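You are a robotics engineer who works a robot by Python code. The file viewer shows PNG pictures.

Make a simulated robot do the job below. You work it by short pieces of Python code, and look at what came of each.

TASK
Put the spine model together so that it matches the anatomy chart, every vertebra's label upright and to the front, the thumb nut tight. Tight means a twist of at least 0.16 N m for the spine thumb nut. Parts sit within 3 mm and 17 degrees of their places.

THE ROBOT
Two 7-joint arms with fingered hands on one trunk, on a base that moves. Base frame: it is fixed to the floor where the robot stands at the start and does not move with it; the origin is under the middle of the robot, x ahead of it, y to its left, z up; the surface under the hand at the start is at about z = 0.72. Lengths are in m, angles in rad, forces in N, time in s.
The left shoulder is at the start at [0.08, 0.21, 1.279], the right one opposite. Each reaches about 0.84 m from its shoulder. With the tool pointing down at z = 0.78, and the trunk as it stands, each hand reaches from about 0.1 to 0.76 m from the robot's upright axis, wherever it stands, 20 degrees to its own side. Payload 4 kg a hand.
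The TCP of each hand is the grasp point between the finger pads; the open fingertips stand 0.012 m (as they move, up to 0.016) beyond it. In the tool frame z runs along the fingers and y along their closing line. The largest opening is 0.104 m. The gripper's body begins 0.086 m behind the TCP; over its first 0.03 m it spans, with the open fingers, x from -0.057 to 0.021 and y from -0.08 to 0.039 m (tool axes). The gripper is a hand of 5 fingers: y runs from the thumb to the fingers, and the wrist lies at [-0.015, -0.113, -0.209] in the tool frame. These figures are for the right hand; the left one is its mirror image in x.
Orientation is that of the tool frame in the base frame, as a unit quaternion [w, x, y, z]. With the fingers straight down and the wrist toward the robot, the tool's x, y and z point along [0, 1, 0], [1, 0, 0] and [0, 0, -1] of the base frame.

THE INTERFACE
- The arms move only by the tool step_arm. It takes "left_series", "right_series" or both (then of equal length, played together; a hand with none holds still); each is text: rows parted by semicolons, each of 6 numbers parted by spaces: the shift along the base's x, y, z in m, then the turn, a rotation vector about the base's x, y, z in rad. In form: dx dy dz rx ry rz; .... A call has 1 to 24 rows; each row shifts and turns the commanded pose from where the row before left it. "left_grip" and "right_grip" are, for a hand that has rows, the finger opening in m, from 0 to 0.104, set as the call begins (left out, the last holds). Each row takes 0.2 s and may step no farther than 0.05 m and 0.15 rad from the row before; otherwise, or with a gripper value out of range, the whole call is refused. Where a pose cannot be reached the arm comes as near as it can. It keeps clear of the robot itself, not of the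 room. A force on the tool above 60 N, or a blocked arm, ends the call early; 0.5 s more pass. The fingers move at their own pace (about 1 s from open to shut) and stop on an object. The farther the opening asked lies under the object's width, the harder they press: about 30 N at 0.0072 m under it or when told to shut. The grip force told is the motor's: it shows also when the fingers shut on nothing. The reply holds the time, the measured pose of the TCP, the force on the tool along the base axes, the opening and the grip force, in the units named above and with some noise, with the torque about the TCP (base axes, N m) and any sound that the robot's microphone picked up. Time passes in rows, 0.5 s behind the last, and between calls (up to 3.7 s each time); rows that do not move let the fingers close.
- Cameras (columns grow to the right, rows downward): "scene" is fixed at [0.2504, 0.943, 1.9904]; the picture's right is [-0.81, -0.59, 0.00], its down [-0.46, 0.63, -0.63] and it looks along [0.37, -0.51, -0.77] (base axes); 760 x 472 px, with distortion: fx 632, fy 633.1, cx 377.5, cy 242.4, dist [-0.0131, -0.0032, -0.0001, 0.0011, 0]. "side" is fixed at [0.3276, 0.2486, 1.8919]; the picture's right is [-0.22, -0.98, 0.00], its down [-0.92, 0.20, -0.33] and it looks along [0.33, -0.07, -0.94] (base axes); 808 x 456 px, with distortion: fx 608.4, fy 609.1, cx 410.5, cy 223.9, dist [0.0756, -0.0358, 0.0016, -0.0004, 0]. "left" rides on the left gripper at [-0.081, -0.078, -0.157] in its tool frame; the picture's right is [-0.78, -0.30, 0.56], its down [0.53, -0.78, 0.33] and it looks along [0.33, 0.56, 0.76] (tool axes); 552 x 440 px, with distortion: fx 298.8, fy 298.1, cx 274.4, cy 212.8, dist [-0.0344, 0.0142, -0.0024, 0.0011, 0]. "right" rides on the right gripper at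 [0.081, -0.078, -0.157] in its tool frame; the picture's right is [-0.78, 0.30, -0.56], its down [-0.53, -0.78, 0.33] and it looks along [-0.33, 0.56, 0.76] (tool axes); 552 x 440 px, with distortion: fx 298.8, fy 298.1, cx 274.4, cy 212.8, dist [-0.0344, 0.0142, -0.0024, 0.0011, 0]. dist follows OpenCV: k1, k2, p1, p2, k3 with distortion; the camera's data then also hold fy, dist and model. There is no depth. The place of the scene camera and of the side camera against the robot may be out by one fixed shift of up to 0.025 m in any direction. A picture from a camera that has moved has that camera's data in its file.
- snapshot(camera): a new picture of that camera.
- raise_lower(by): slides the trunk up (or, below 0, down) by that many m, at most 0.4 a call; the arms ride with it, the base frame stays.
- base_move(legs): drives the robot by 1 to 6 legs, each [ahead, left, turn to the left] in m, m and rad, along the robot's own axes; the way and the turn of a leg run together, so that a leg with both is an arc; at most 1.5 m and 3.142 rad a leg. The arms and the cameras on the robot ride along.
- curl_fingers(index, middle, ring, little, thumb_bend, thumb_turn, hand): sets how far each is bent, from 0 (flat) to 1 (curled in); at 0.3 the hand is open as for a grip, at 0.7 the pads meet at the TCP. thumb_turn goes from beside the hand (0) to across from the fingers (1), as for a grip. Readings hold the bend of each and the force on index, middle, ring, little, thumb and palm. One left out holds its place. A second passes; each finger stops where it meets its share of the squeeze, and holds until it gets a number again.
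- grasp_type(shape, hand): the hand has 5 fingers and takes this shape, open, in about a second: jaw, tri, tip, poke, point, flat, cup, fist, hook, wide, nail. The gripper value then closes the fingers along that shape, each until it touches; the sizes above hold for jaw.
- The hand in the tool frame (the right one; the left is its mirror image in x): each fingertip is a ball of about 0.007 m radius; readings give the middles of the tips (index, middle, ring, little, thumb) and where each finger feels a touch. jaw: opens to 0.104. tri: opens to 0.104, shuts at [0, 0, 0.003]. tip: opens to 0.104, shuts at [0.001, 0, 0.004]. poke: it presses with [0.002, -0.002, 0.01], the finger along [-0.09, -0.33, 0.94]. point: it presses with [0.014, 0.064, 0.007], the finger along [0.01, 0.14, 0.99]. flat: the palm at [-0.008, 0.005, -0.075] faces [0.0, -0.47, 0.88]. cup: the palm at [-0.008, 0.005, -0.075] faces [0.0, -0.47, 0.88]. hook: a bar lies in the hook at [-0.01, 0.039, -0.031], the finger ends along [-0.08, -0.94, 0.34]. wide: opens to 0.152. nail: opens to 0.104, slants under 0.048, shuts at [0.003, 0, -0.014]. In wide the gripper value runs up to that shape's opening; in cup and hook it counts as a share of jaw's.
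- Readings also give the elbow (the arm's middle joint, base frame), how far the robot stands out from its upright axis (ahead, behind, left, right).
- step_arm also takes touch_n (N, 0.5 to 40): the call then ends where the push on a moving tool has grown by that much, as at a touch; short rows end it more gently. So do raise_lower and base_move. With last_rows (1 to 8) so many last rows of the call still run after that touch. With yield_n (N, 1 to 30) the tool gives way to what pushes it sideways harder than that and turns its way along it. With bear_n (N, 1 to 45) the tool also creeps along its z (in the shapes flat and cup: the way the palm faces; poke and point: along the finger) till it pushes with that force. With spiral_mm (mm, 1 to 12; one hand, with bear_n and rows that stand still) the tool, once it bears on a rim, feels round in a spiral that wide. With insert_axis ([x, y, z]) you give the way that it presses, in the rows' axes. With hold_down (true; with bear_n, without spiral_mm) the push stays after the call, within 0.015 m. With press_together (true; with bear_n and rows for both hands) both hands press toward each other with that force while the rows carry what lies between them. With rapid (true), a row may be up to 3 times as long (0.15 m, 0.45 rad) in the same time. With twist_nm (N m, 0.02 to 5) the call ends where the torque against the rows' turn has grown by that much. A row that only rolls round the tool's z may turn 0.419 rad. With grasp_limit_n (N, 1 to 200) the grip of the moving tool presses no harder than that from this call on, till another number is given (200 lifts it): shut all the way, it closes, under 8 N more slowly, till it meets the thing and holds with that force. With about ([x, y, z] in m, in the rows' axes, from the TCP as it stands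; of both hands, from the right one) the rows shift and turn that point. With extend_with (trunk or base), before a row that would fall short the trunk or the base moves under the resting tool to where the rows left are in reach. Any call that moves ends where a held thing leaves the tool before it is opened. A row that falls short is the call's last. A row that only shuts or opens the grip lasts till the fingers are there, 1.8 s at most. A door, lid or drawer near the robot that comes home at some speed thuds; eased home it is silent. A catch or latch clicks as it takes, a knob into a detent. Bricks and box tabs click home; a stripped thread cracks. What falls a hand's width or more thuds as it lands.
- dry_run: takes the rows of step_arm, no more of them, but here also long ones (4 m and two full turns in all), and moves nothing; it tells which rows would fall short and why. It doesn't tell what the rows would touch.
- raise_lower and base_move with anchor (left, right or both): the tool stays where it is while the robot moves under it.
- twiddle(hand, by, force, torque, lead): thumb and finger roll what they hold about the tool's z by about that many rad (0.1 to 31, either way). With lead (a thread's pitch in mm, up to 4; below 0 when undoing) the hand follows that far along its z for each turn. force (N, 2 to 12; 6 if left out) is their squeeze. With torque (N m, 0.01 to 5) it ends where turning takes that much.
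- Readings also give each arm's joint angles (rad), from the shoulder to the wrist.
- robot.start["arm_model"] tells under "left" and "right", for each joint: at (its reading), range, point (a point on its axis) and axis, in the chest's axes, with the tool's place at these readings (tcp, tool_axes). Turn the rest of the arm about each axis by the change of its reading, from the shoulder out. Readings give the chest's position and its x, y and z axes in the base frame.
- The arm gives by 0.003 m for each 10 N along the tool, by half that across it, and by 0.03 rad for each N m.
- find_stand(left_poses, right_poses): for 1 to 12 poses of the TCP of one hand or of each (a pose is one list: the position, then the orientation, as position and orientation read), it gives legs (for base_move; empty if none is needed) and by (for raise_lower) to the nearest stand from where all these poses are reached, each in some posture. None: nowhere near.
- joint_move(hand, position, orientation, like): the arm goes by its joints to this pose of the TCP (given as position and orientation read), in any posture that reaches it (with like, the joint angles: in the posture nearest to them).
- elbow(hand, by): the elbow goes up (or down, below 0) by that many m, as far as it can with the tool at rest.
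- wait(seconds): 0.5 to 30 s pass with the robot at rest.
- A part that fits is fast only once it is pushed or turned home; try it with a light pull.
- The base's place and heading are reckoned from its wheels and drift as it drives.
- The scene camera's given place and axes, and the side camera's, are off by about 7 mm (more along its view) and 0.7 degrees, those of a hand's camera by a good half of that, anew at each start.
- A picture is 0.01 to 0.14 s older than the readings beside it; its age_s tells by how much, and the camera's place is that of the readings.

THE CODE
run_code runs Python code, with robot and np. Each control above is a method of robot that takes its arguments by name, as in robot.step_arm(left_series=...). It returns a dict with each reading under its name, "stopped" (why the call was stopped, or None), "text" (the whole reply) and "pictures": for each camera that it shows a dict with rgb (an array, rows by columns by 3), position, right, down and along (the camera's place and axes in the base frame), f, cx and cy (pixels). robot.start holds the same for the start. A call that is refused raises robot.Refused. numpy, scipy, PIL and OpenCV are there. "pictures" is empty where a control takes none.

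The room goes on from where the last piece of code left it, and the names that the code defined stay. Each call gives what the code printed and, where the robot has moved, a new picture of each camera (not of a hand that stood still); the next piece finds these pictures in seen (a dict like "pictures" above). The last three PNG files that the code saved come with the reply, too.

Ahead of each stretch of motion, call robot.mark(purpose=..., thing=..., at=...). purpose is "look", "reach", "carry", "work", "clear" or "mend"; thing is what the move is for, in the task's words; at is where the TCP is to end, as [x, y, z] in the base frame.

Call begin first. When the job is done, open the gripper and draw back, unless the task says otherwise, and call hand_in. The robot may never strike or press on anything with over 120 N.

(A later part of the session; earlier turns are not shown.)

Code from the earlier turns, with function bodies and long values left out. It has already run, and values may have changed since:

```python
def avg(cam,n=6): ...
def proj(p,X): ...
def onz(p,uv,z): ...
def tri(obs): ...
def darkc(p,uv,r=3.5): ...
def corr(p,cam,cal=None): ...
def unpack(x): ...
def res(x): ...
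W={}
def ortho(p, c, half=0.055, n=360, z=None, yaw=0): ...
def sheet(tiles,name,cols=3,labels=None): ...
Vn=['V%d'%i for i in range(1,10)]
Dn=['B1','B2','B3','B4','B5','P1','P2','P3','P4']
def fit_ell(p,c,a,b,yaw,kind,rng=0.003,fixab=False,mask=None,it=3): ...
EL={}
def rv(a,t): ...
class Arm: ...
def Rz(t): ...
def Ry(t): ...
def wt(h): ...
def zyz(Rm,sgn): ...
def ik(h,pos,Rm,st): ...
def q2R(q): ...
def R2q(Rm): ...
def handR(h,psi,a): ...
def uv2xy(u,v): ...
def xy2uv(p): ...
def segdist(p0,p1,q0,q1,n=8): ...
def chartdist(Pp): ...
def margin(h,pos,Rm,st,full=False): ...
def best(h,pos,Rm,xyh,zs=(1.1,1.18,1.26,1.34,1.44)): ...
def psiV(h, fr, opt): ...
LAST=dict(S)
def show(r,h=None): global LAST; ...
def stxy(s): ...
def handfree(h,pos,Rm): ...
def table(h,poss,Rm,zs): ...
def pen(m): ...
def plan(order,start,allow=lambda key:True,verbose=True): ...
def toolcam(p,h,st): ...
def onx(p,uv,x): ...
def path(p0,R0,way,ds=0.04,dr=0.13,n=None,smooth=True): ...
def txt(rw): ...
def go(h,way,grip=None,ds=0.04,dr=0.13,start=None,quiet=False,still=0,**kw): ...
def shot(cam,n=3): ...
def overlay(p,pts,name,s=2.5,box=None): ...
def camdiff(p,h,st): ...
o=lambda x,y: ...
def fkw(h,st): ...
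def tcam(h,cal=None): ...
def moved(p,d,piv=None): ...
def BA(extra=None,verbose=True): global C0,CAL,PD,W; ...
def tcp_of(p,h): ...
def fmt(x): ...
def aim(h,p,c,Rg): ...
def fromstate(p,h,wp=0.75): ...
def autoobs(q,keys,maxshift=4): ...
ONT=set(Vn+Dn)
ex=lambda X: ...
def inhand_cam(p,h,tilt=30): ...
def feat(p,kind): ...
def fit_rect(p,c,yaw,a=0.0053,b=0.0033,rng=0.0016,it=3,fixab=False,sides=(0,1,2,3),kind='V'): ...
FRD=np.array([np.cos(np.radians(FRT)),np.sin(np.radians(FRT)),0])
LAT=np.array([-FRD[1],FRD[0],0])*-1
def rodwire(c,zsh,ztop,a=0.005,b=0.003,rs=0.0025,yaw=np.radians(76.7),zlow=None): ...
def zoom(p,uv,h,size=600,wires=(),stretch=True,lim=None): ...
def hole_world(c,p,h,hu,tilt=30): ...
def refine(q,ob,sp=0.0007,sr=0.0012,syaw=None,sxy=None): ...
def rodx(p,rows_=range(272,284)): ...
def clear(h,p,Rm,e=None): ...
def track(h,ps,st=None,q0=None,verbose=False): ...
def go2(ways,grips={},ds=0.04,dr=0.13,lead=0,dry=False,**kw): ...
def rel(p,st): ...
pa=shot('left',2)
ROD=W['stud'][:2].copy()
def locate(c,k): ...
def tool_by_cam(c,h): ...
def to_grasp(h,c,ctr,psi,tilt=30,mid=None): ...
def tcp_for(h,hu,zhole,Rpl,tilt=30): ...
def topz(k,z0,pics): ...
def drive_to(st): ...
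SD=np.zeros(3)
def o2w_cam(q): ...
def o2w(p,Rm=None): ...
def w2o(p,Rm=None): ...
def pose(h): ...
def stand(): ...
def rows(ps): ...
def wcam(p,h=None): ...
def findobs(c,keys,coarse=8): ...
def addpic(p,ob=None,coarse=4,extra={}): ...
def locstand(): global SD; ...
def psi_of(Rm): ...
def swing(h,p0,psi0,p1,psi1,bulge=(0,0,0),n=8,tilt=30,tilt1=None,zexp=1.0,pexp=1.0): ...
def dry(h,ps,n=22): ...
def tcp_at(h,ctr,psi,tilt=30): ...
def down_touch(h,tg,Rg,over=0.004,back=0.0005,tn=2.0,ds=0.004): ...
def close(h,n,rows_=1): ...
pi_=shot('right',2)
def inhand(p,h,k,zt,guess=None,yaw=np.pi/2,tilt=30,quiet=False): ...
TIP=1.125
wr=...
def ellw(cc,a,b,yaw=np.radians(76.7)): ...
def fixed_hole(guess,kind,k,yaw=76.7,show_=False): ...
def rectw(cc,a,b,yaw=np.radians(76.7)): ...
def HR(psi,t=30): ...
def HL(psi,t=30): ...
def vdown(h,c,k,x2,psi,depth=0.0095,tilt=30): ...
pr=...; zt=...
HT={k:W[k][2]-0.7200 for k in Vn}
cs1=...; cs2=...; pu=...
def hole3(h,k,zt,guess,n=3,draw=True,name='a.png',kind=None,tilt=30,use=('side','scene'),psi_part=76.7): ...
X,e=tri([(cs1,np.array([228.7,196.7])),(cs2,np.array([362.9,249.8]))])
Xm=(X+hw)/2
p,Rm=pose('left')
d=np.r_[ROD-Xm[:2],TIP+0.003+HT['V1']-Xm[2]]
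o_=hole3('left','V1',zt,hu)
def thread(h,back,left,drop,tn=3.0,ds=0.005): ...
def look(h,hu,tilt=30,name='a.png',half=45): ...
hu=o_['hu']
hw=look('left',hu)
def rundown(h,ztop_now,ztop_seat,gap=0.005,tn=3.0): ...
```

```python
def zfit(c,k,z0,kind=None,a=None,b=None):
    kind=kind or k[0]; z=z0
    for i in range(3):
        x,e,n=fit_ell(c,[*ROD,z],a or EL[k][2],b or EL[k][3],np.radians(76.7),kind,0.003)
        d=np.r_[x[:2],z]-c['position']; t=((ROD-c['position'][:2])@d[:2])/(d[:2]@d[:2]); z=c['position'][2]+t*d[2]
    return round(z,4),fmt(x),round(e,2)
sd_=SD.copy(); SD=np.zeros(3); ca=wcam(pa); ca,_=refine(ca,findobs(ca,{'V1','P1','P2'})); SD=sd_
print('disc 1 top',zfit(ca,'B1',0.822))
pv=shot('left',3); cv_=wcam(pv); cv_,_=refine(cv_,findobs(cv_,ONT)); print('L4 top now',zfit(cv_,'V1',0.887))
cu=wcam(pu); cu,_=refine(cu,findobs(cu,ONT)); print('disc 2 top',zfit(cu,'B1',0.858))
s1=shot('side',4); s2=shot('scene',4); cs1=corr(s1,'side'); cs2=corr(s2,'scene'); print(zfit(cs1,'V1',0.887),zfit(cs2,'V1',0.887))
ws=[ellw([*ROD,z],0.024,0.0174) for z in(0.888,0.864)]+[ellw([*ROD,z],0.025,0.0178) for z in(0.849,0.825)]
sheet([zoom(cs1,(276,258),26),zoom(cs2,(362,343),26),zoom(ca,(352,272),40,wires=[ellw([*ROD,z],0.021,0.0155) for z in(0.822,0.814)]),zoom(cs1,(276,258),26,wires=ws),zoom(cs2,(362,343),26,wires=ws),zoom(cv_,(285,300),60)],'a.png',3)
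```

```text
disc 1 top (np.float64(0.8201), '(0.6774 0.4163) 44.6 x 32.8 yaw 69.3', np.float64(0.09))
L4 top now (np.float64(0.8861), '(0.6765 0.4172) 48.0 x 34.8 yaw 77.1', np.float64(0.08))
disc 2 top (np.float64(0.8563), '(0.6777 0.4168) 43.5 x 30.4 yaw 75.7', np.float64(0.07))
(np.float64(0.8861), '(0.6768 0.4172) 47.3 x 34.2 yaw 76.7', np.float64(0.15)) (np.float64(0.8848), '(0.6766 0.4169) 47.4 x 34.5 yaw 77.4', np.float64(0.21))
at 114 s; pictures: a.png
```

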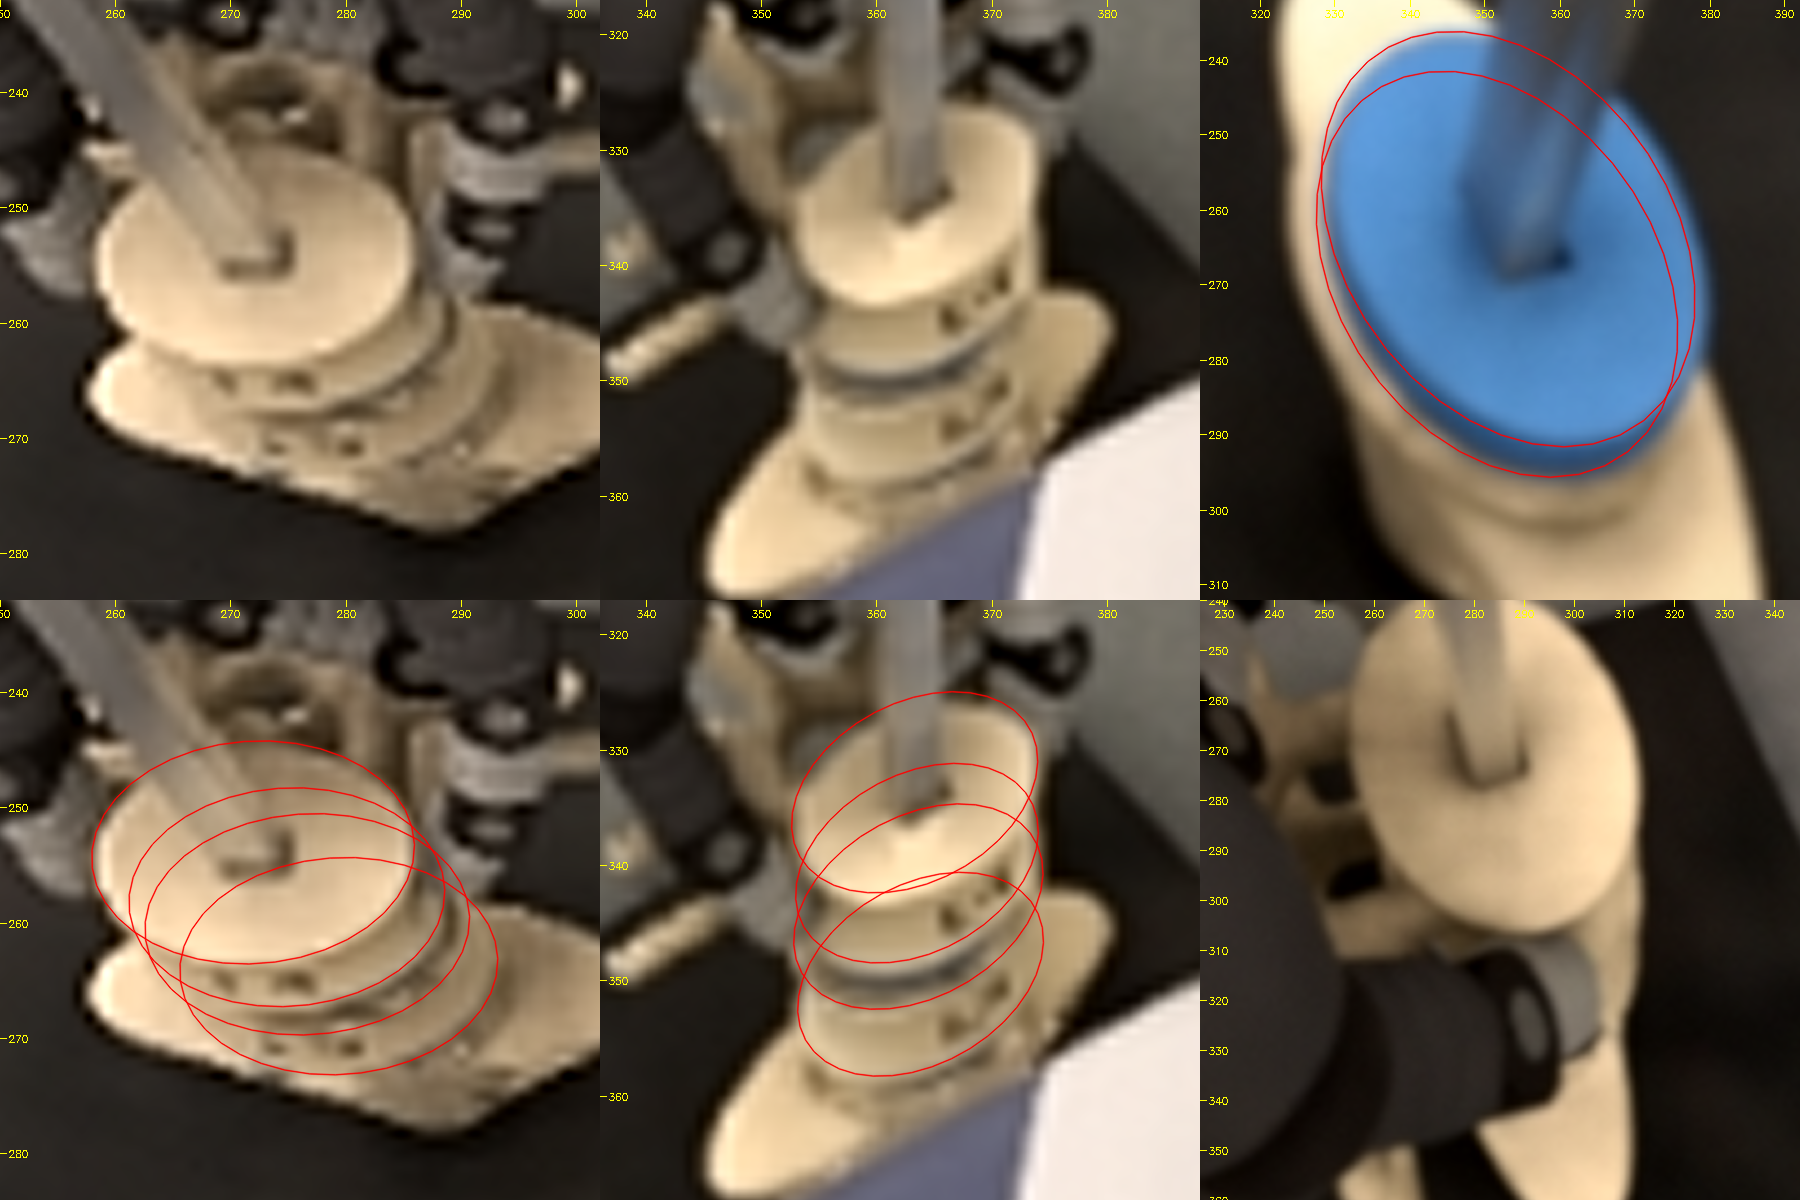

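```python
ZB=0.7175; HT={k:W[k][2]-ZB for k in Vn+Dn}; print({k:round(v,4) for k,v in HT.items()})
def sideview(c,k,half):
    return zoom(c,proj(c,W[k])[0]+[0,3],half,wires=[ellw([*W[k][:2],z],EL[k][2],EL[k][3],EL[k][4]) for z in(W[k][2],ZB)],stretch=False)
ci=wcam(pi_); ci,_=refine(ci,findobs(ci,ONT)); cq=wcam(pr); cq,_=refine(cq,findobs(cq,{'P1','P2'}))
sheet([sideview(ci,'B4',45),sideview(ci,'B3',22),sideview(ci,'P3',22),sideview(ci,'V6',35),sideview(ci,'V5',25),sideview(cq,'P2',28)],'a.png',3)
st=stand()
for k,h,psi in[('V8','right',7),('V6','right',-147),('V9','left',41.5),('V9','right',-138.5),('V5','right',-36),('V3','right',-7.8),('V3','left',-7.8),('V3','right',172.2),('V2','right',-18.5),('V2','left',-18.5),('V2','right',161.5),('V4','right',-112)]:
    tg,Rg=tcp_at(h,W[k]-[0,0,0.01],psi); print(k,h,psi,[round(margin(h,tg,Rg,(*st[:3],z)),2) for z in(1.15,1.2,1.25,1.3,1.35)],clear(h,tg,Rg).round(3))
```

```text
{'V1': np.float64(0.0264), 'V2': np.float64(0.0215), 'V3': np.float64(0.0213), 'V4': np.float64(0.0198), 'V5': np.float64(0.0231), 'V6': np.float64(0.0258), 'V7': np.float64(0.0266), 'V8': np.float64(0.0254), 'V9': np.float64(0.025), 'B1': np.float64(0.0107), 'B2': np.float64(0.0107), 'B3': np.float64(0.0109), 'B4': np.float64(0.0104), 'B5': np.float64(0.0107), 'P1': np.float64(0.0074), 'P2': np.float64(0.0072), 'P3': np.float64(0.0071), 'P4': np.float64(0.0075)}
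V8 right 7 [np.float64(0.63), np.float64(0.77), np.float64(0.82), np.float64(0.89), np.float64(0.91)] [0.317 0.194 0.014]
V6 right -147 [np.float64(0.62), np.float64(0.44), np.float64(0.16), -1, -1] [0.397 0.162 0.014]
V9 left 41.5 [np.float64(0.63), np.float64(0.68), np.float64(0.61), np.float64(0.46), np.float64(0.26)] [0.179 0.21  0.014]
V9 right -138.5 [np.float64(0.04), np.float64(0.1), np.float64(0.2), np.float64(0.33), np.float64(0.24)] [0.074 0.215 0.014]
V5 right -36 [-1, -1, -1, -1, -1] [0.697 0.458 0.012]
V3 right -7.8 [np.float64(0.78), np.float64(0.94), np.float64(1.03), np.float64(0.91), np.float64(0.66)] [0.331 0.126 0.01 ]
V3 left -7.8 [np.float64(1.08), np.float64(1.02), np.float64(0.84), np.float64(0.61), np.float64(0.29)] [0.166 0.082 0.01 ]
V3 right 172.2 [-1, -1, -1, -1, -1] [ 0.199 -0.007  0.01 ]
V2 right -18.5 [np.float64(0.77), np.float64(0.93), np.float64(1.04), np.float64(1.0), np.float64(0.76)] [0.17  0.043 0.01 ]
V2 left -18.5 [-1, -1, -1, -1, -1] [0.008 0.041 0.01 ]
V2 right 161.5 [-1, -1, -1, -1, -1] [ 0.105 -0.011  0.01 ]
V4 right -112 [np.float64(0.46), np.float64(0.6), np.float64(0.49), np.float64(0.23), -1] [0.2   0.063 0.008]
at 114 s; pictures: a.png
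```

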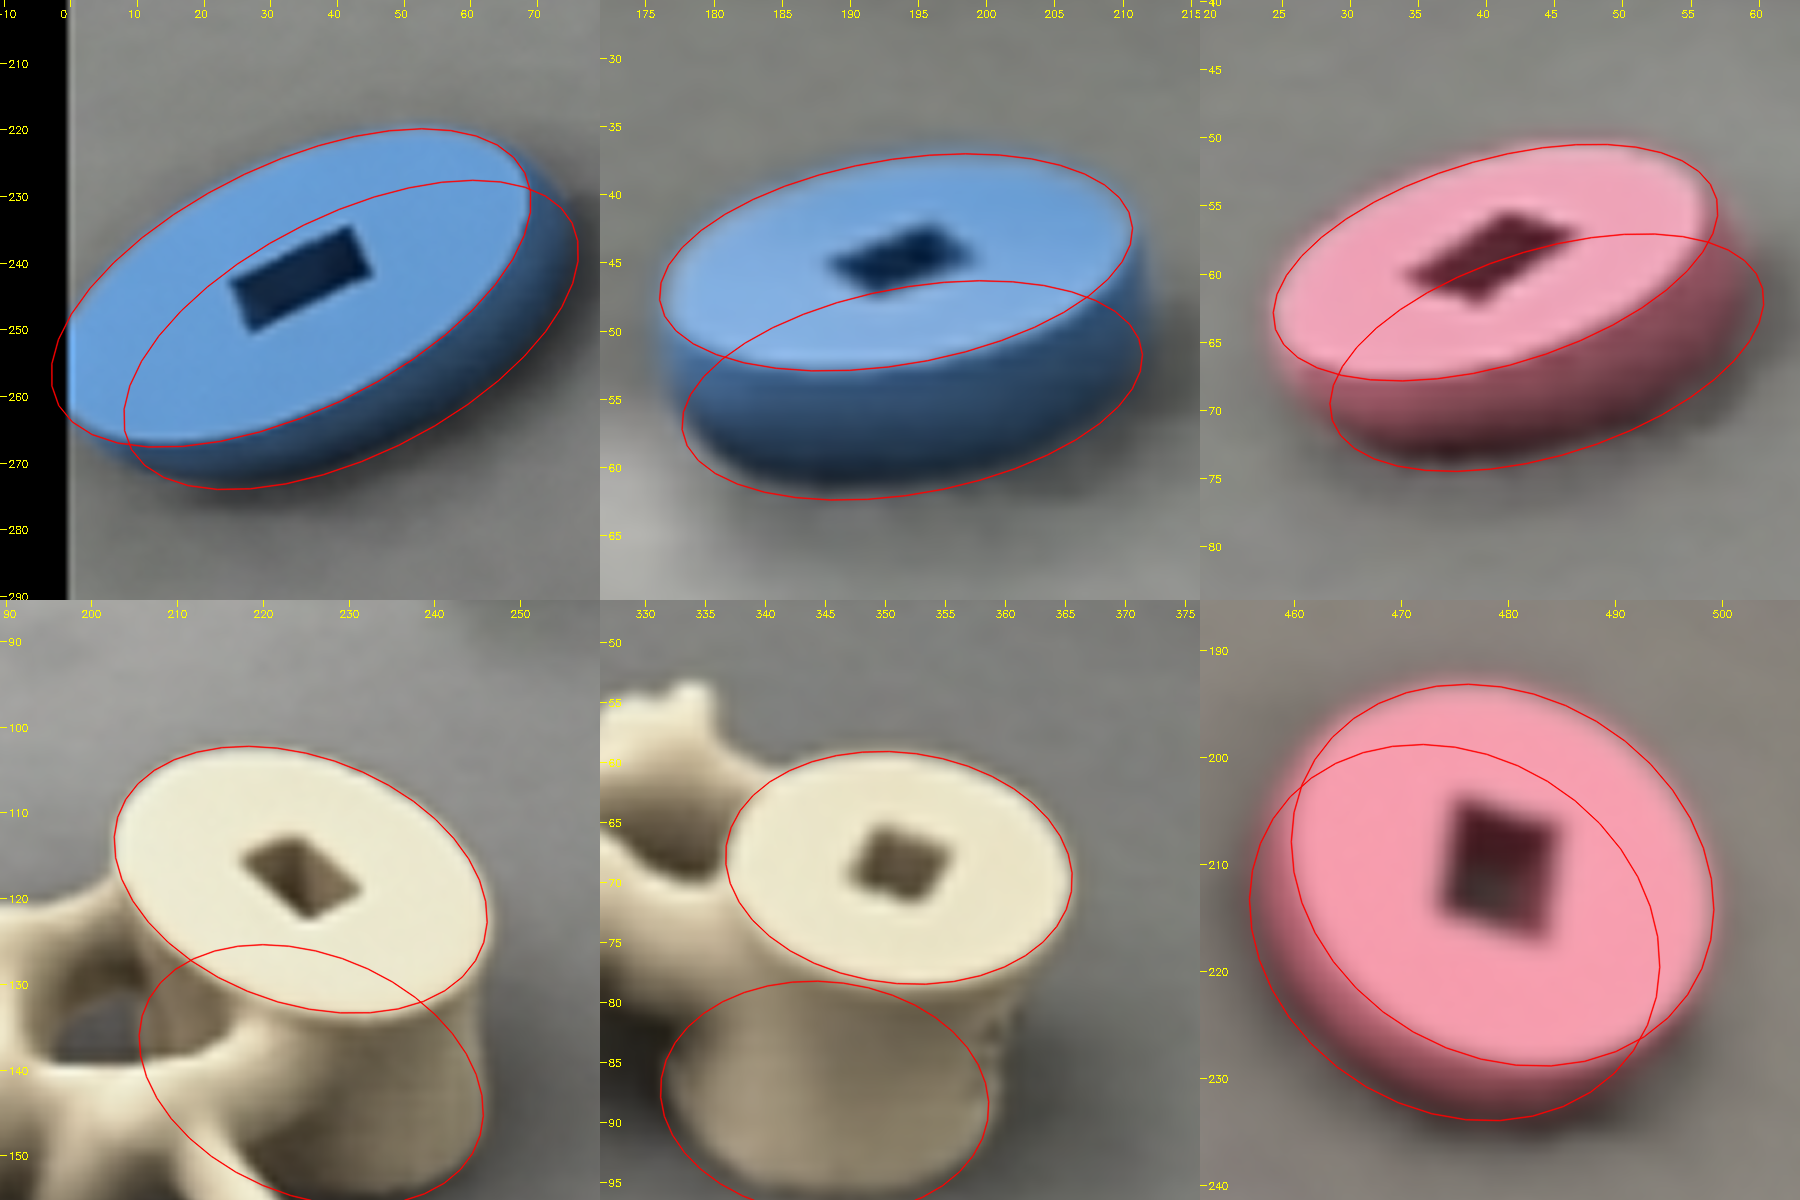

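```python
ZB=0.7180; HT={k:W[k][2]-ZB for k in Vn+Dn}
p,Rm=pose('left'); e=p-FRD*0.035+[0,0,0.032]
wayL=[(e+LAT*0.08,Rm),([0.715,0.60,0.91],HL(-80)),([0.70,0.68,0.89],HL(-30)),([0.68,0.70,0.88],HL(0))]
ps=path(p,Rm,[(p+[0,0,0.022],Rm),(e,Rm)]+wayL,0.02); print(track('left',ps[1:])); print(dry('left',ps))
tg,Rg=tcp_at('right',[*W['B2'][:2],0.7304],-30,34)
st=stand()
for zc in(1.226,1.19,1.16):
    ps=path(pose('right')[0]+[0,0,zc-st[3]],pose('right')[1],[(tg+[0,0,0.05],Rg),(tg,Rg)],0.02); print(zc,track('right',ps[1:],(*st[:3],zc))); print(dry('right',[(p_+[0,0,st[3]-zc],R_) for p_,R_ in ps]))
```

```text
('margin 0.00 jump 1.84', array([ 1.71,  0.37, -0.54,  1.58,  1.02, -1.74, -0.52]), 'rod,chart,table', array([0.023, 0.076, 0.158]))
every row is in reach
1.226 ('margin 0.53 jump 0.10', array([-0.13,  0.67,  0.18,  0.57,  0.41, -0.47,  0.15]), 'rod,chart,table', array([0.305, 0.037, 0.011]))
every row is in reach
1.19 ('margin 0.71 jump 0.08', array([-0.15,  0.64,  0.2 ,  0.74,  0.31, -0.6 ,  0.26]), 'rod,chart,table', array([0.304, 0.037, 0.011]))
every row is in reach
1.16 ('margin 0.82 jump 0.06', array([-0.16,  0.63,  0.21,  0.86,  0.26, -0.7 ,  0.32]), 'rod,chart,table', array([0.303, 0.037, 0.011]))
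every row is in reach
at 114 s; pictures: scene, side
```

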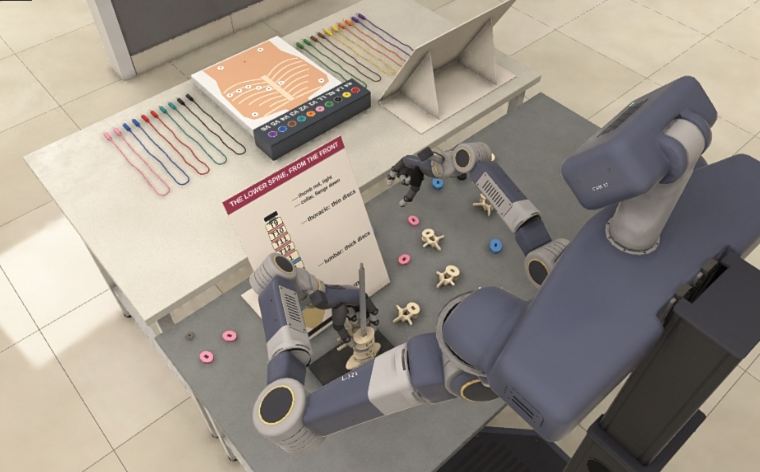

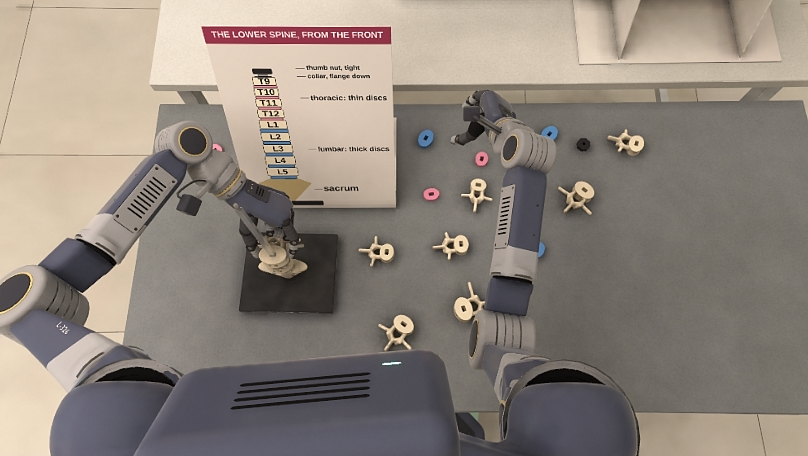

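```python
tg9,Rg9=tcp_at('left',W['V9']-[0,0,0.01],41.5)
for park,psi in[([0.74,0.62,0.90],-60),([0.77,0.60,0.90],-30),([0.80,0.62,0.90],0),([0.78,0.62,0.9],30)]:
    wayL=[(e+LAT*0.08,Rm),((e+LAT*0.15)*0.7+np.array(park)*0.3,HL(-103+(psi+103)*0.35)),(park,HL(psi))]
    ps=path(p,Rm,[(p+[0,0,0.022],Rm),(e,Rm)]+wayL,0.02); t=track('left',ps[1:]); print(park,psi,t)
    w9=[([0.62,0.56,0.90],HL((psi+41)/2)),([0.54,0.44,0.87],HL(35)),([0.525,0.30,0.84],Rg9),(tg9+[0,0,0.035],Rg9),(tg9,Rg9)]
    ps2=path(np.array(park),HL(psi),w9,0.02); print('    ',track('left',ps2[1:],None,t[1])); print('    ',dry('left',ps+ps2[1:],24))
```

```text
[0.74, 0.62, 0.9] -60 ('margin 0.32 jump 0.08', array([ 1.38,  1.32, -1.76,  1.06,  2.24, -1.46, -1.09]), 'rod,chart,table', array([0.022, 0.076, 0.176]))
     ('margin 0.01 jump 1.96', array([-0.28, -0.05, -1.09,  1.47,  2.3 ,  1.61, -0.6 ]), 'rod,chart,table', array([0.095, 0.181, 0.014]))
     left hand would fall short: row 16, 17, 18, 19, 20, 21, 22, 23 (row 16: joint 2 at its end (1 is at the shoulder); short by 0.035 m and 0.157 rad; another posture of the arm reaches the last pose; with extend_with the robot looks for a place from which the rows are in reach)
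[0.77, 0.6, 0.9] -30 ('margin 0.31 jump 0.10', array([ 1.56,  1.32, -1.82,  1.34,  2.22, -1.  , -0.66]), 'rod,chart,table', array([0.023, 0.076, 0.176]))
     ('unreachable', array([0.5556, 0.4634, 0.8758]))
     left hand would fall short: row 16, 17, 18, 19, 20, 21, 22, 23 (row 16: joint 2 at its end (1 is at the shoulder); short by 0.023 m and 0.07 rad; another posture of the arm reaches the last pose; with extend_with the robot looks for a place from which the rows are in reach)
[0.8, 0.62, 0.9] 0 ('margin 0.26 jump 0.18', array([ 1.6 ,  1.54, -2.11,  1.55,  2.39, -0.39, -0.32]), 'rod,chart,table', array([0.023, 0.076, 0.177]))
     ('unreachable', array([0.5543, 0.4615, 0.8754]))
     left hand would fall short: row 16, 17, 18, 19, 20, 21, 22, 23 (row 16: joint 2 at its end (1 is at the shoulder); short by 0.012 m and 0.017 rad; another posture of the arm reaches the last pose; with extend_with the robot looks for a place from which the rows are in reach)
[0.78, 0.62, 0.9] 30 ('margin 0.04 jump 0.24', array([ 1.4 ,  1.84, -2.52,  1.9 ,  2.8 ,  0.39, -0.06]), 'rod,chart,table', array([0.023, 0.076, 0.177]))
     ('unreachable', array([0.565 , 0.4776, 0.8794]))
     left hand would fall short: row 17, 18, 19, 20, 21, 22, 23 (row 17: joint 2 at its end (1 is at the shoulder); short by 0.043 m and 0.0 rad; another posture of the arm reaches the last pose; with extend_with the robot looks for a place from which the rows are in reach)
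at 114 s; pictures: scene, side
```

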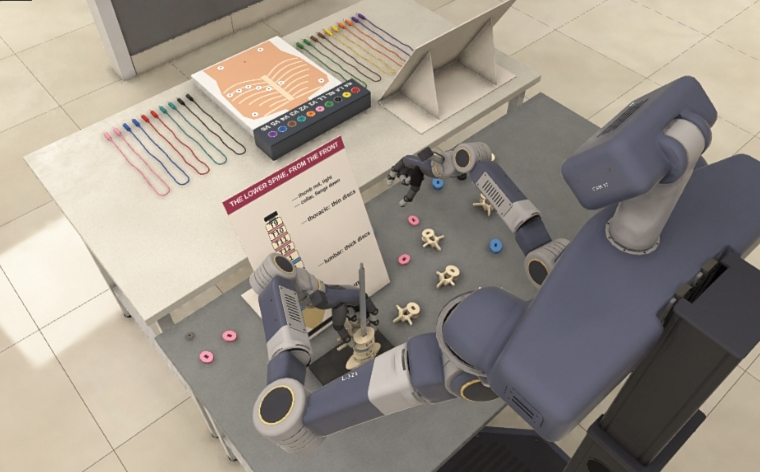

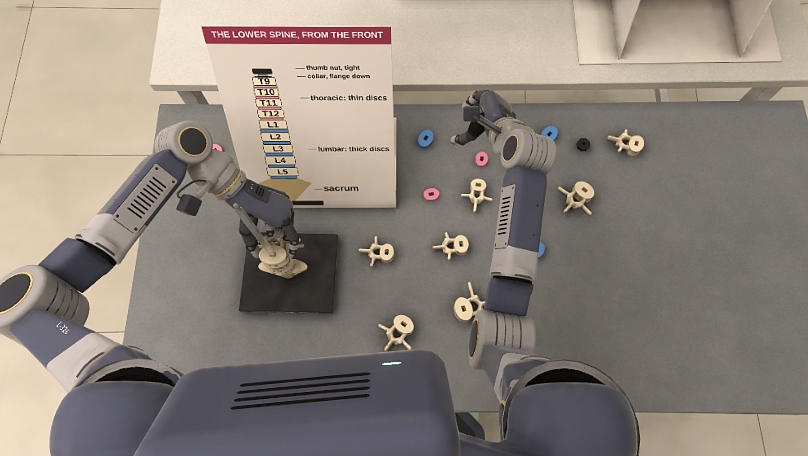

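```python
park=np.array([0.75,0.62,0.90]); p,Rm=pose('left')
robot.mark(purpose='clear',thing='vertebra L4',at=list(e))
r=go2({'left':[(p+[0,0,0.022],Rm),(e,Rm)]},{'left':0.066},ds=0.015,lead=2)
if not r['stopped']:
    tg,Rg=tcp_at('right',[*W['B2'][:2],0.7304],-30,34)
    robot.mark(purpose='reach',thing='thick blue disc',at=list(tg))
    r=go2({'left':[(e+LAT*0.08,Rm),((e+LAT*0.15)*0.7+park*0.3,HL(-86)),(park,HL(-55))],'right':[(tg+[0,0,0.06],Rg),(tg+[0,0,0.022],Rg)]},{'right':0.062},ds=0.035)
    pw=shot('right',3); addpic(pw); c=locstand(); x,x2=locate(c,'B2')
    s1=shot('side',3); s2=shot('scene',3); X=topz('V1',0.885,[s1,s2])
    sheet([zoom(pw,(265,280),70),zoom(s2,(362,343),26),zoom(s1,(276,255),30)],'a.png',3)
```

```text
t 116.3 stopped: None | base [0.2741, 0.3197, -0.216] chest z 1.2258
  left [0.716, 0.4074, 0.9118] [-0.03, 0.959, -0.11, -0.259] F [-0.7, 0.4, 0.5] T [0.01, 0.0, 0.02] w 0.0667 g 0.1 ff [0.0, 0.0, 0.0, 0.0, 0.0, 0.1] q [0.798, 1.18, -1.517, 1.176, 1.976, -1.649, -1.021]
  right [0.8751, 0.032, 0.8599] [-0.146, 0.827, 0.48, 0.253] F [-0.2, 0.0, -0.2] T [0.0, 0.02, 0.02] w 0.0614 g 0.1 ff [0.1, 0.0, 0.0, 0.0, 0.1, 0.0] q [-0.065, 0.515, 0.223, 1.237, 0.323, -0.997, 0.258]
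t 118.9 stopped: None | base [0.2741, 0.3197, -0.216] chest z 1.2264
  left [0.7514, 0.6241, 0.9006] [0.078, 0.92, 0.294, -0.249] F [-0.9, -0.9, 0.6] T [-0.01, 0.0, 0.02] w 0.0665 g 0.0 ff [0.0, 0.0, 0.1, 0.1, 0.0, 0.0] q [1.415, 1.155, -1.487, 1.08, 1.97, -1.543, -0.946]
  right [0.9238, 0.0858, 0.7542] [-0.146, 0.827, 0.48, 0.253] F [0.5, -0.5, -0.5] T [-0.02, 0.01, -0.03] w 0.0614 g 0.0 ff [0.1, 0.1, 0.1, 0.0, 0.0, 0.0] q [-0.147, 0.635, 0.194, 0.698, 0.353, -0.55, 0.215]
drift [-0.0009 -0.0023 -0.0053] last pic [-0.0002 -0.0002 -0.     -0.0001  0.0001 -0.0001] ['B2'] rms 0.50
B2 hole (0.9184 0.0857) 10.9 x 6.7 yaw -39.7 | ell (0.9181 0.0859) 42.3 x 30.9 yaw -41.0 map [0.9183 0.0857 0.7282]
side (0.6775 0.4177) 47.7 x 34.5 yaw 77.0 0.14
scene (0.6767 0.4171) 48.1 x 34.6 yaw 78.3 0.19
top [0.6768 0.4175 0.8859] [array([0.06, 0.21]), array([-0.15, -0.12])]
at 119 s; pictures: scene, right, left, side, a.png
```

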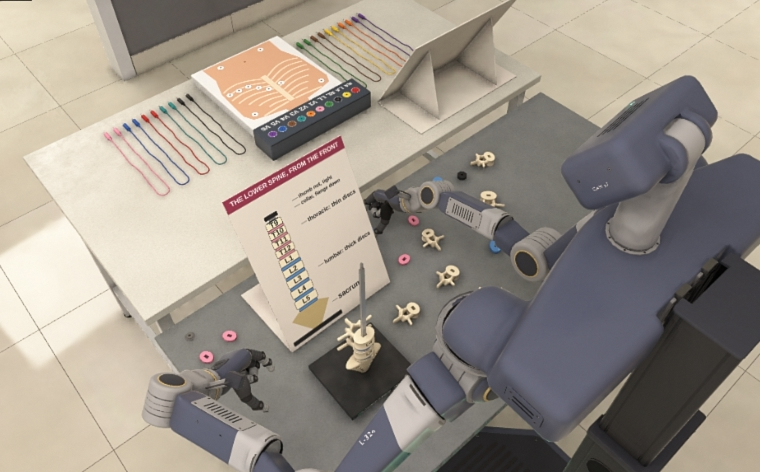

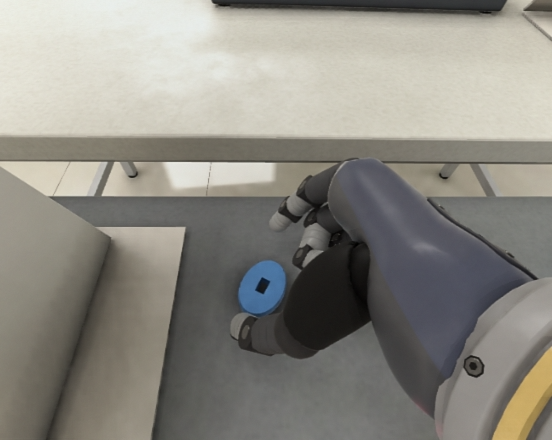

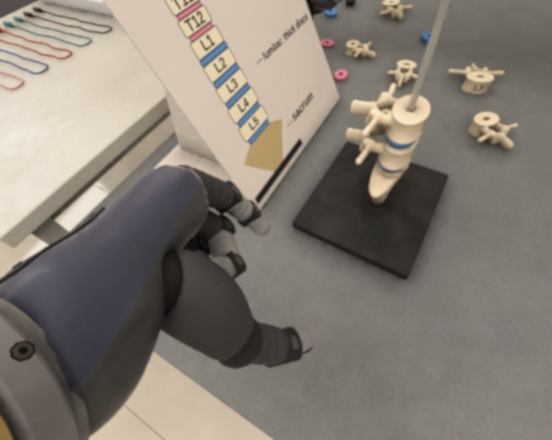

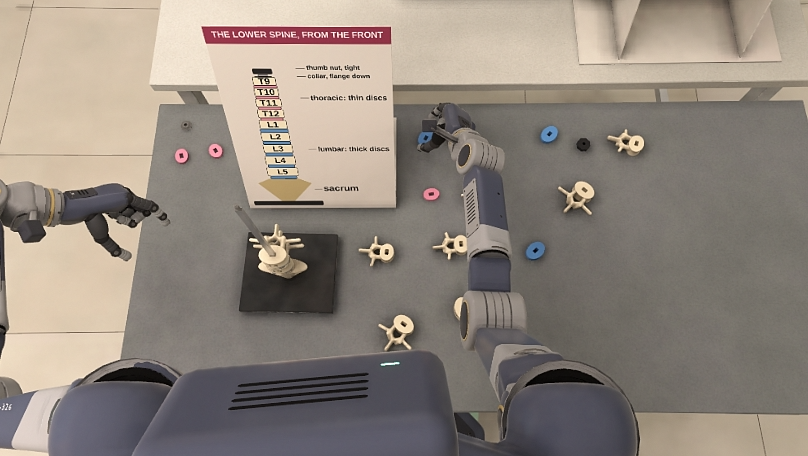

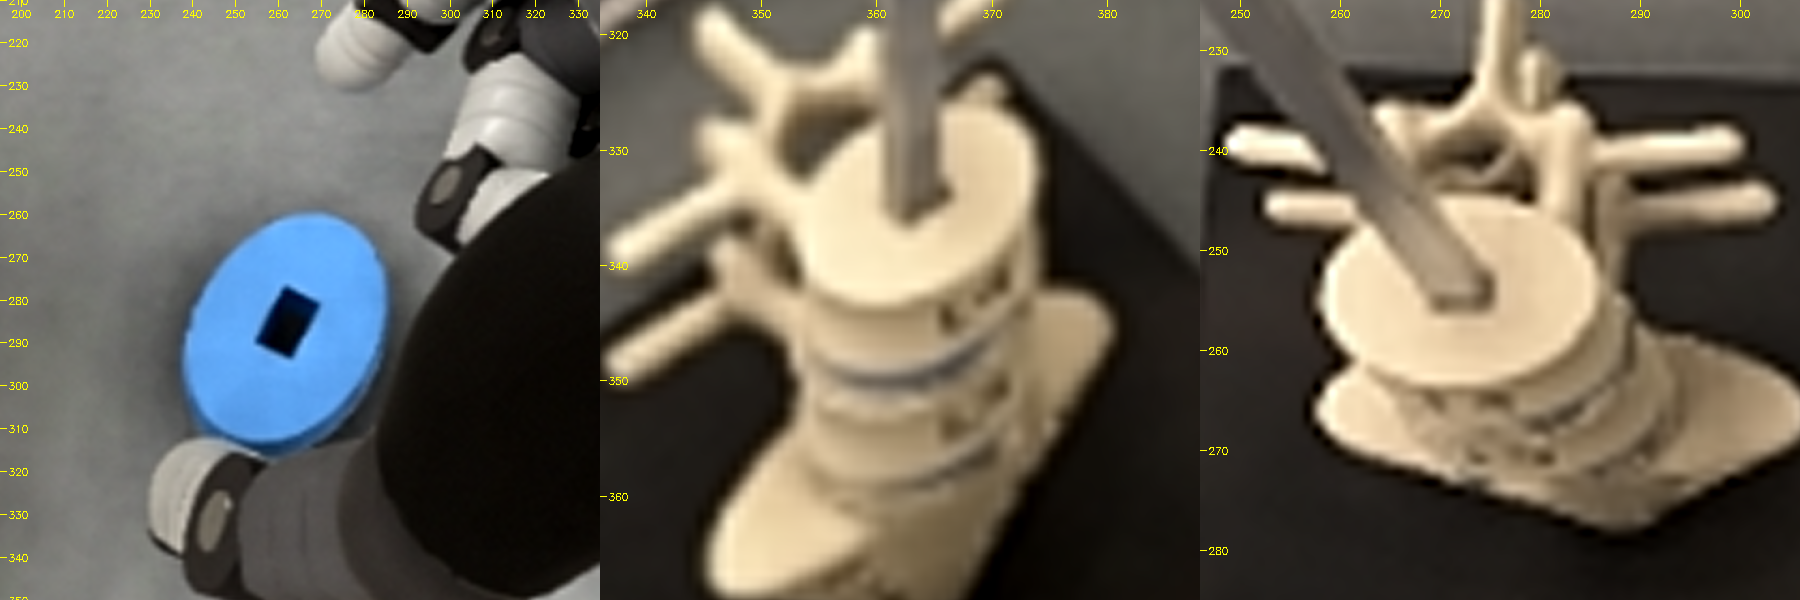

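```python
STACK=0.8859
tg,Rg=to_grasp('right',c,[x[0],x[1],0.7304],-31,34)
r=down_touch('right',tg,Rg)
px=shot('right',2); zt=W['B2'][2]-r['right_position'][2]; x,x2=inhand(px,'right','B2',zt,yaw=np.radians(81),tilt=34)
if abs(x2[0]+0.002)<0.002 and r['right_position'][2]<0.7345:
    r=close('right',12,4); print(r['right_fingertips'])
    py=shot('right',2); x,x2=inhand(py,'right','B2',zt,yaw=np.radians(81),tilt=34)
    sheet([zoom(px,(265,275),50),zoom(py,(265,275),50)],'a.png',2)
```

```text
t 121.1 stopped: stopped in row 8 (right hand): the force on the tool changed by as much as was asked; the commanded pose now lies on the row's line, as far along as the tool got | base [0.2741, 0.3197, -0.216] chest z 1.2264
  right [0.9246, 0.0853, 0.7311] [-0.145, 0.831, 0.475, 0.252] F [0.6, 0.6, 0.5] T [0.0, 0.02, -0.01] w 0.0614 g 0.1 ff [0.1, 0.0, 0.0, 0.0, 0.2, 0.1] q [-0.138, 0.656, 0.194, 0.59, 0.389, -0.468, 0.171]
in hand: hole (-0.0024 -0.0054) 10.9 x 6.8 yaw 81.8 | ell (-0.0025 -0.0056) 41.5 x 30.5 yaw 80.6 (41.8 x 30.8)
t 123.4 stopped: None | base [0.2741, 0.3197, -0.216] chest z 1.2264
  right [0.9249, 0.0852, 0.7313] [-0.145, 0.831, 0.474, 0.252] F [-0.1, -0.4, 0.0] T [0.0, -0.02, -0.02] w 0.0384 g 5.9 ff [4.8, 0.0, 0.0, 0.0, 4.9, 0.1] q [-0.138, 0.658, 0.194, 0.588, 0.389, -0.468, 0.171]
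   right_touch [[0.0008, 0.0187, 0.0038], None, None, None, [0.0013, -0.0235, 0.0034]]
[[0.0, 0.0236, 0.0036], [-0.0077, -0.0031, -0.0562], [-0.0245, -0.0051, -0.0627], [-0.036, -0.0068, -0.0692], [0.0018, -0.0281, 0.0028]]
in hand: hole (-0.0022 -0.0028) 10.9 x 6.8 yaw 81.2 | ell (-0.0023 -0.0030) 41.5 x 30.5 yaw 79.4 (41.8 x 30.8)
at 123 s; pictures: scene, right, side, a.png
```

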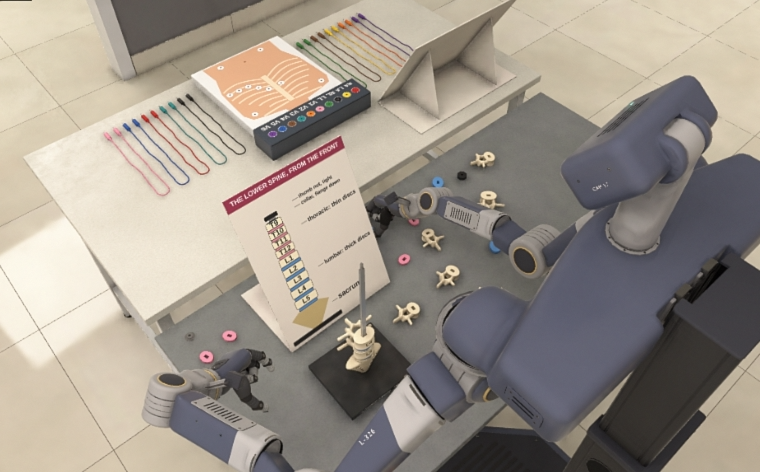

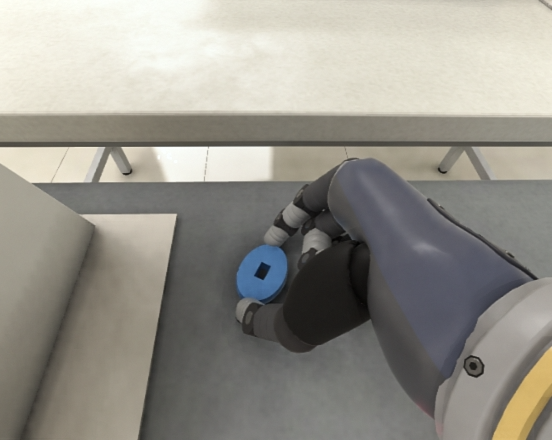

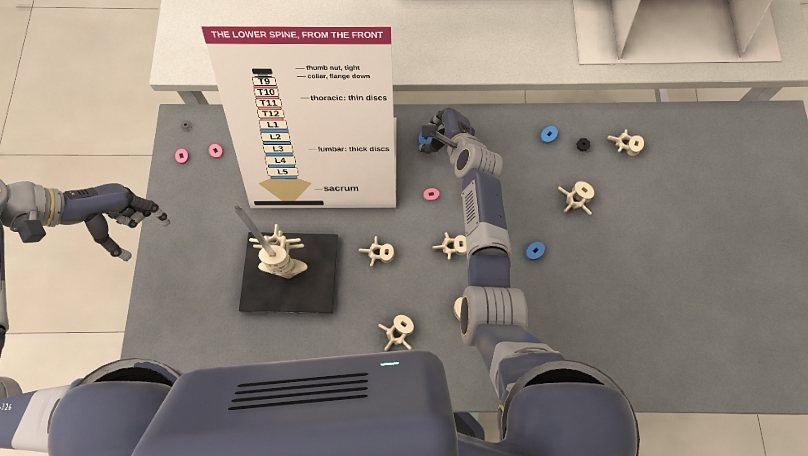

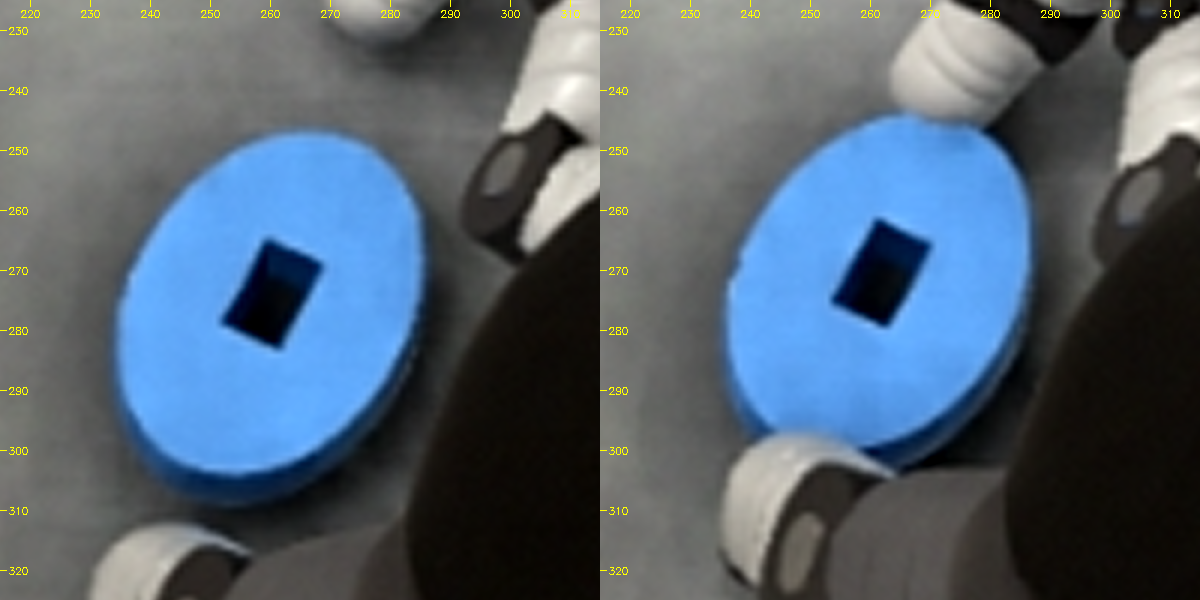

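```python
ONT.discard('B2'); zt=-0.0045; x,x2=inhand(py,'right','B2',zt,yaw=np.radians(81),tilt=34); hu=np.array([x[0],x[1],zt]); yh=np.degrees(x[4]+x2[4])/2
TIP=1.1235; psi1=76.7+(90-yh); Rpl=HR(psi1,34); hover=tcp_for('right',hu,TIP+0.006+0.010,Rpl,34); print(hover,psi1)
p,Rm=pose('right'); st=stand(); dz=1.44-st[3]; p1_=p+[0,0,dz]
way=[([0.82,0.06,1.03],HR(-8,34)),([0.73,0.13,1.11],HR(28,34)),([0.685,0.25,1.145],HR(62,34)),(hover-LAT*0.06+[0,0,0.004],Rpl),(hover,Rpl)]
ps=path(p1_,Rm,way,0.02); t=track('right',ps[1:],(*st[:3],1.44)); print(t,'tcp-chart',min(chartdist(q_[0]) for q_ in ps))
print('lift',np.min([clear('right',p+[0,0,z],Rm) for z in np.linspace(0,dz,10)],0)); d=dry('right',[(q_-[0,0,dz],R_) for q_,R_ in ps]); print(d)
```

```text
in hand: hole (-0.0024 -0.0022) 11.0 x 6.9 yaw 81.1 | ell (-0.0025 -0.0024) 41.8 x 30.7 yaw 79.4 (41.8 x 30.8)
[0.6794 0.4191 1.144 ] 86.48175499953251
('margin 0.02 jump 0.11', array([-0.6 ,  0.99,  0.  ,  0.68,  0.85, -1.78, -0.78]), 'rod,chart,table', array([0.019, 0.053, 0.234])) tcp-chart 0.08049585160160727
lift [0.3257 0.0347 0.0082]
every row is in reach
at 123 s; pictures: scene, side
```

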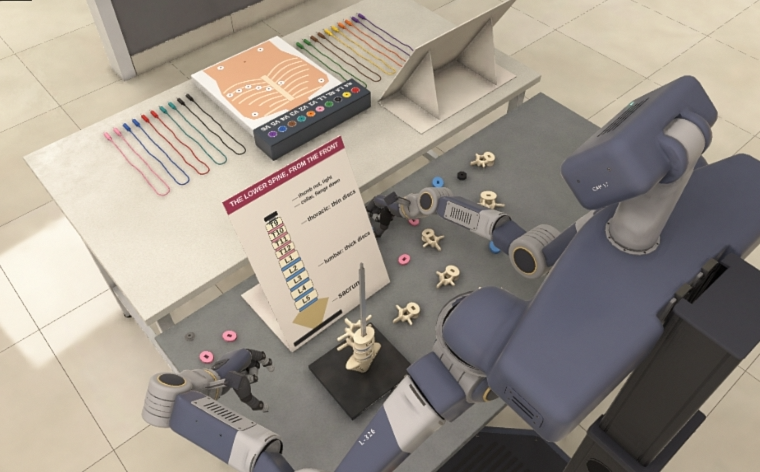

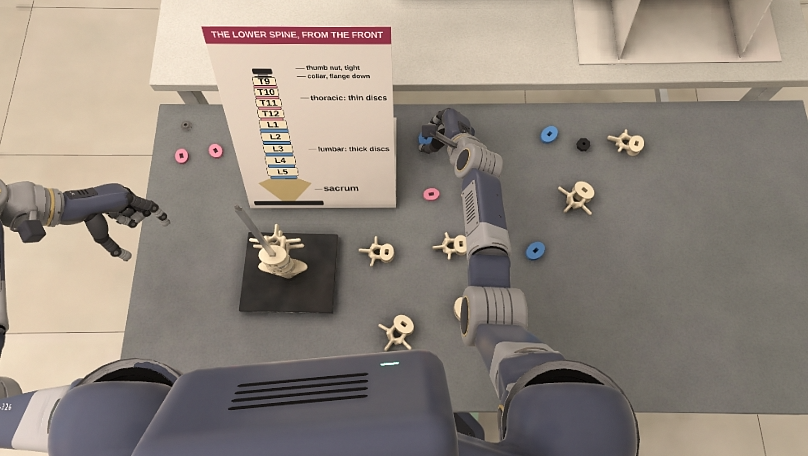

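```python
def hole3(h,k,zt,guess,n=3,draw=True,name='a.png',kind=None,tilt=30,use=('side','scene'),psi_part=76.7,yaw=90):
    kind=kind or k[0]; p_=shot(h,n); c=wcam(p_); ob=findobs(c,ONT,3)
    if ob: c,d=refine(c,ob)
    x,x2=inhand(p_,h,k,zt,guess=list(guess[:2]),tilt=tilt,yaw=np.radians(yaw)); xm=(x[:2]+x2[:2])/2; hw,Rw=hole_world(c,p_,h,[xm[0],xm[1],zt],tilt)
    B_=np.array([-FRD[:2],LAT[:2]]); out={'hand':hw,'hu':np.r_[xm,zt],'yaw':psi_of(Rw)+np.degrees((x[4]+x2[4])/2)-90,'c':c}
    print('hand cam',hw,'back,left mm',(B_@(hw[:2]-ROD)*1000).round(1),'yaw %.1f'%out['yaw'],list(ob)); tiles=[];obs=[]
    w2=wr+[rectw([*ROD,hw[2]],0.0054,0.0034),ellw([*ROD,hw[2]],EL[k][2],EL[k][3])]
    tiles.append(zoom(c,proj(c,hw)[0]+[0,12],55,wires=w2))
    for cam in use:
        c_=corr(avg(cam,n),cam); out[cam]=c_
        y2,e2,n2=fit_ell(c_,hw,EL[k][2],EL[k][3],np.radians(psi_part),kind,0.0025,fixab=True)
        y=y2.copy()
        if kind=='V': y[:2]=onz(c_,darkc(c_,proj(c_,[y2[0],y2[1],hw[2]])[0],6 if cam=='side' else 4.5),hw[2])[0][:2]
        else:
            y,e=fit_rect(c_,[y2[0],y2[1],hw[2]],np.radians(psi_part),0.0054,0.0034,rng=0.0016,kind=kind,fixab=True,it=1)
            if np.linalg.norm(y[:2]-y2[:2])>0.003: y=y2
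        print('   ',cam,'hole',(B_@(y[:2]-ROD)*1000).round(1),'ell',(B_@(y2[:2]-ROD)*1000).round(1),'%.1f e%.2f'%(np.degrees(y2[4]),e2),n2)
        obs.append((c_,proj(c_,[y[0],y[1],hw[2]])[0])); tiles.append(zoom(c_,proj(c_,hw)[0]+[0,4],26 if cam=='side' else 20,wires=w2))
    if len(obs)==2:
        X,e=tri(obs); out['fixed']=X; print('fixed   ',X,'back,left mm',(B_@(X[:2]-ROD)*1000).round(1),e)
    if draw: sheet(tiles,name,3)
    return out
way=[([0.86,0.06,1.04],HR(-12,34)),([0.80,0.15,1.125],HR(22,34)),([0.735,0.27,1.15],HR(58,34)),(hover-LAT*0.05-FRD*0.008+[0,0,0.004],HR(psi1-4,34)),(hover,Rpl)]
ps=path(p1_,Rm,way,0.02); t=track('right',ps[1:],(*st[:3],1.44)); cd=min(chartdist(q_[0]) for q_ in ps); print(t,'tcp-chart',cd)
d=dry('right',[(q_-[0,0,dz],R_) for q_,R_ in ps]); print(d)
if d.startswith('every') and t[3][1]>0.04 and cd>0.06:
    robot.mark(purpose='carry',thing='thick blue disc',at=[hover[0],hover[1],0.90])
    r=robot.raise_lower(by=float(dz)); show(r,'right')
    if r['right_width']>0.03 and not r['stopped']:
        r=go('right',way,ds=0.045,still=3); o_=hole3('right','B2',zt,hu,tilt=34,yaw=yh)
```

```text
('margin 0.09 jump 0.11', array([-0.66,  1.  ,  0.16,  0.68,  0.71, -1.82, -0.82]), 'rod,chart,table', array([0.022, 0.052, 0.238])) tcp-chart 0.08088965731668038
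every row is in reach
t 126.5 stopped: None | base [0.2741, 0.3197, -0.216] chest z 1.4422
  right [0.9241, 0.0844, 0.946] [-0.145, 0.831, 0.474, 0.252] F [-0.6, 0.2, -0.7] T [0.01, -0.02, -0.01] w 0.0386 g 5.4 ff [4.6, 0.1, 0.0, 0.0, 4.7, 0.1] q [-0.138, 0.658, 0.194, 0.585, 0.393, -0.464, 0.166]
   right_touch [[0.0006, 0.019, 0.0035], None, None, None, [0.0003, -0.0229, 0.003]]
t 127.6 stopped: stopped in row 4 (right hand): the held thing left the tool; the commanded pose is now the measured one | base [0.2741, 0.3197, -0.216] chest z 1.4405
  right [0.8798, 0.0701, 1.0137] [-0.175, 0.765, 0.573, 0.235] F [0.4, 0.3, -0.2] T [-0.01, 0.01, -0.01] w 0.0188 g 0.1 ff [0.0, 0.0, 0.0, 0.1, 0.0, 0.0] q [-0.024, 0.553, 0.155, 0.972, 0.564, -0.902, -0.08]
in hand: hole (-0.0004 -0.0082) 9.4 x 6.1 yaw 63.7 | ell (0.0003 -0.0071) 43.8 x 31.6 yaw 72.2 (41.8 x 30.8)
hand cam [0.8693 0.0684 1.0092] back,left mm [ 267.5 -295.1] yaw -38.8 ['P3', 'V4']
code30:16: RuntimeWarning: invalid value encountered in cast
  pp=((proj(p,L)-[u,v])*s+size/2-0.5)*16; cv2.polylines(t,[pp.astype(np.int32)],False,(255,0,0),1,cv2.LINE_AA,4)
    side hole [ 266.2 -294.4] ell [ 266.9 -293.3] 68.9 e0.73 38
    scene hole [ 256.4 -375.9] ell [ 256.3 -375.6] 103.2 e577.78 60
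fixed    [0.788  0.0926 1.1194] back,left mm [ 182.8 -290.2] [array([1.31, 8.15]), array([-3.87, -4.21])]
at 128 s; pictures: scene, right, left, side, a.png
```

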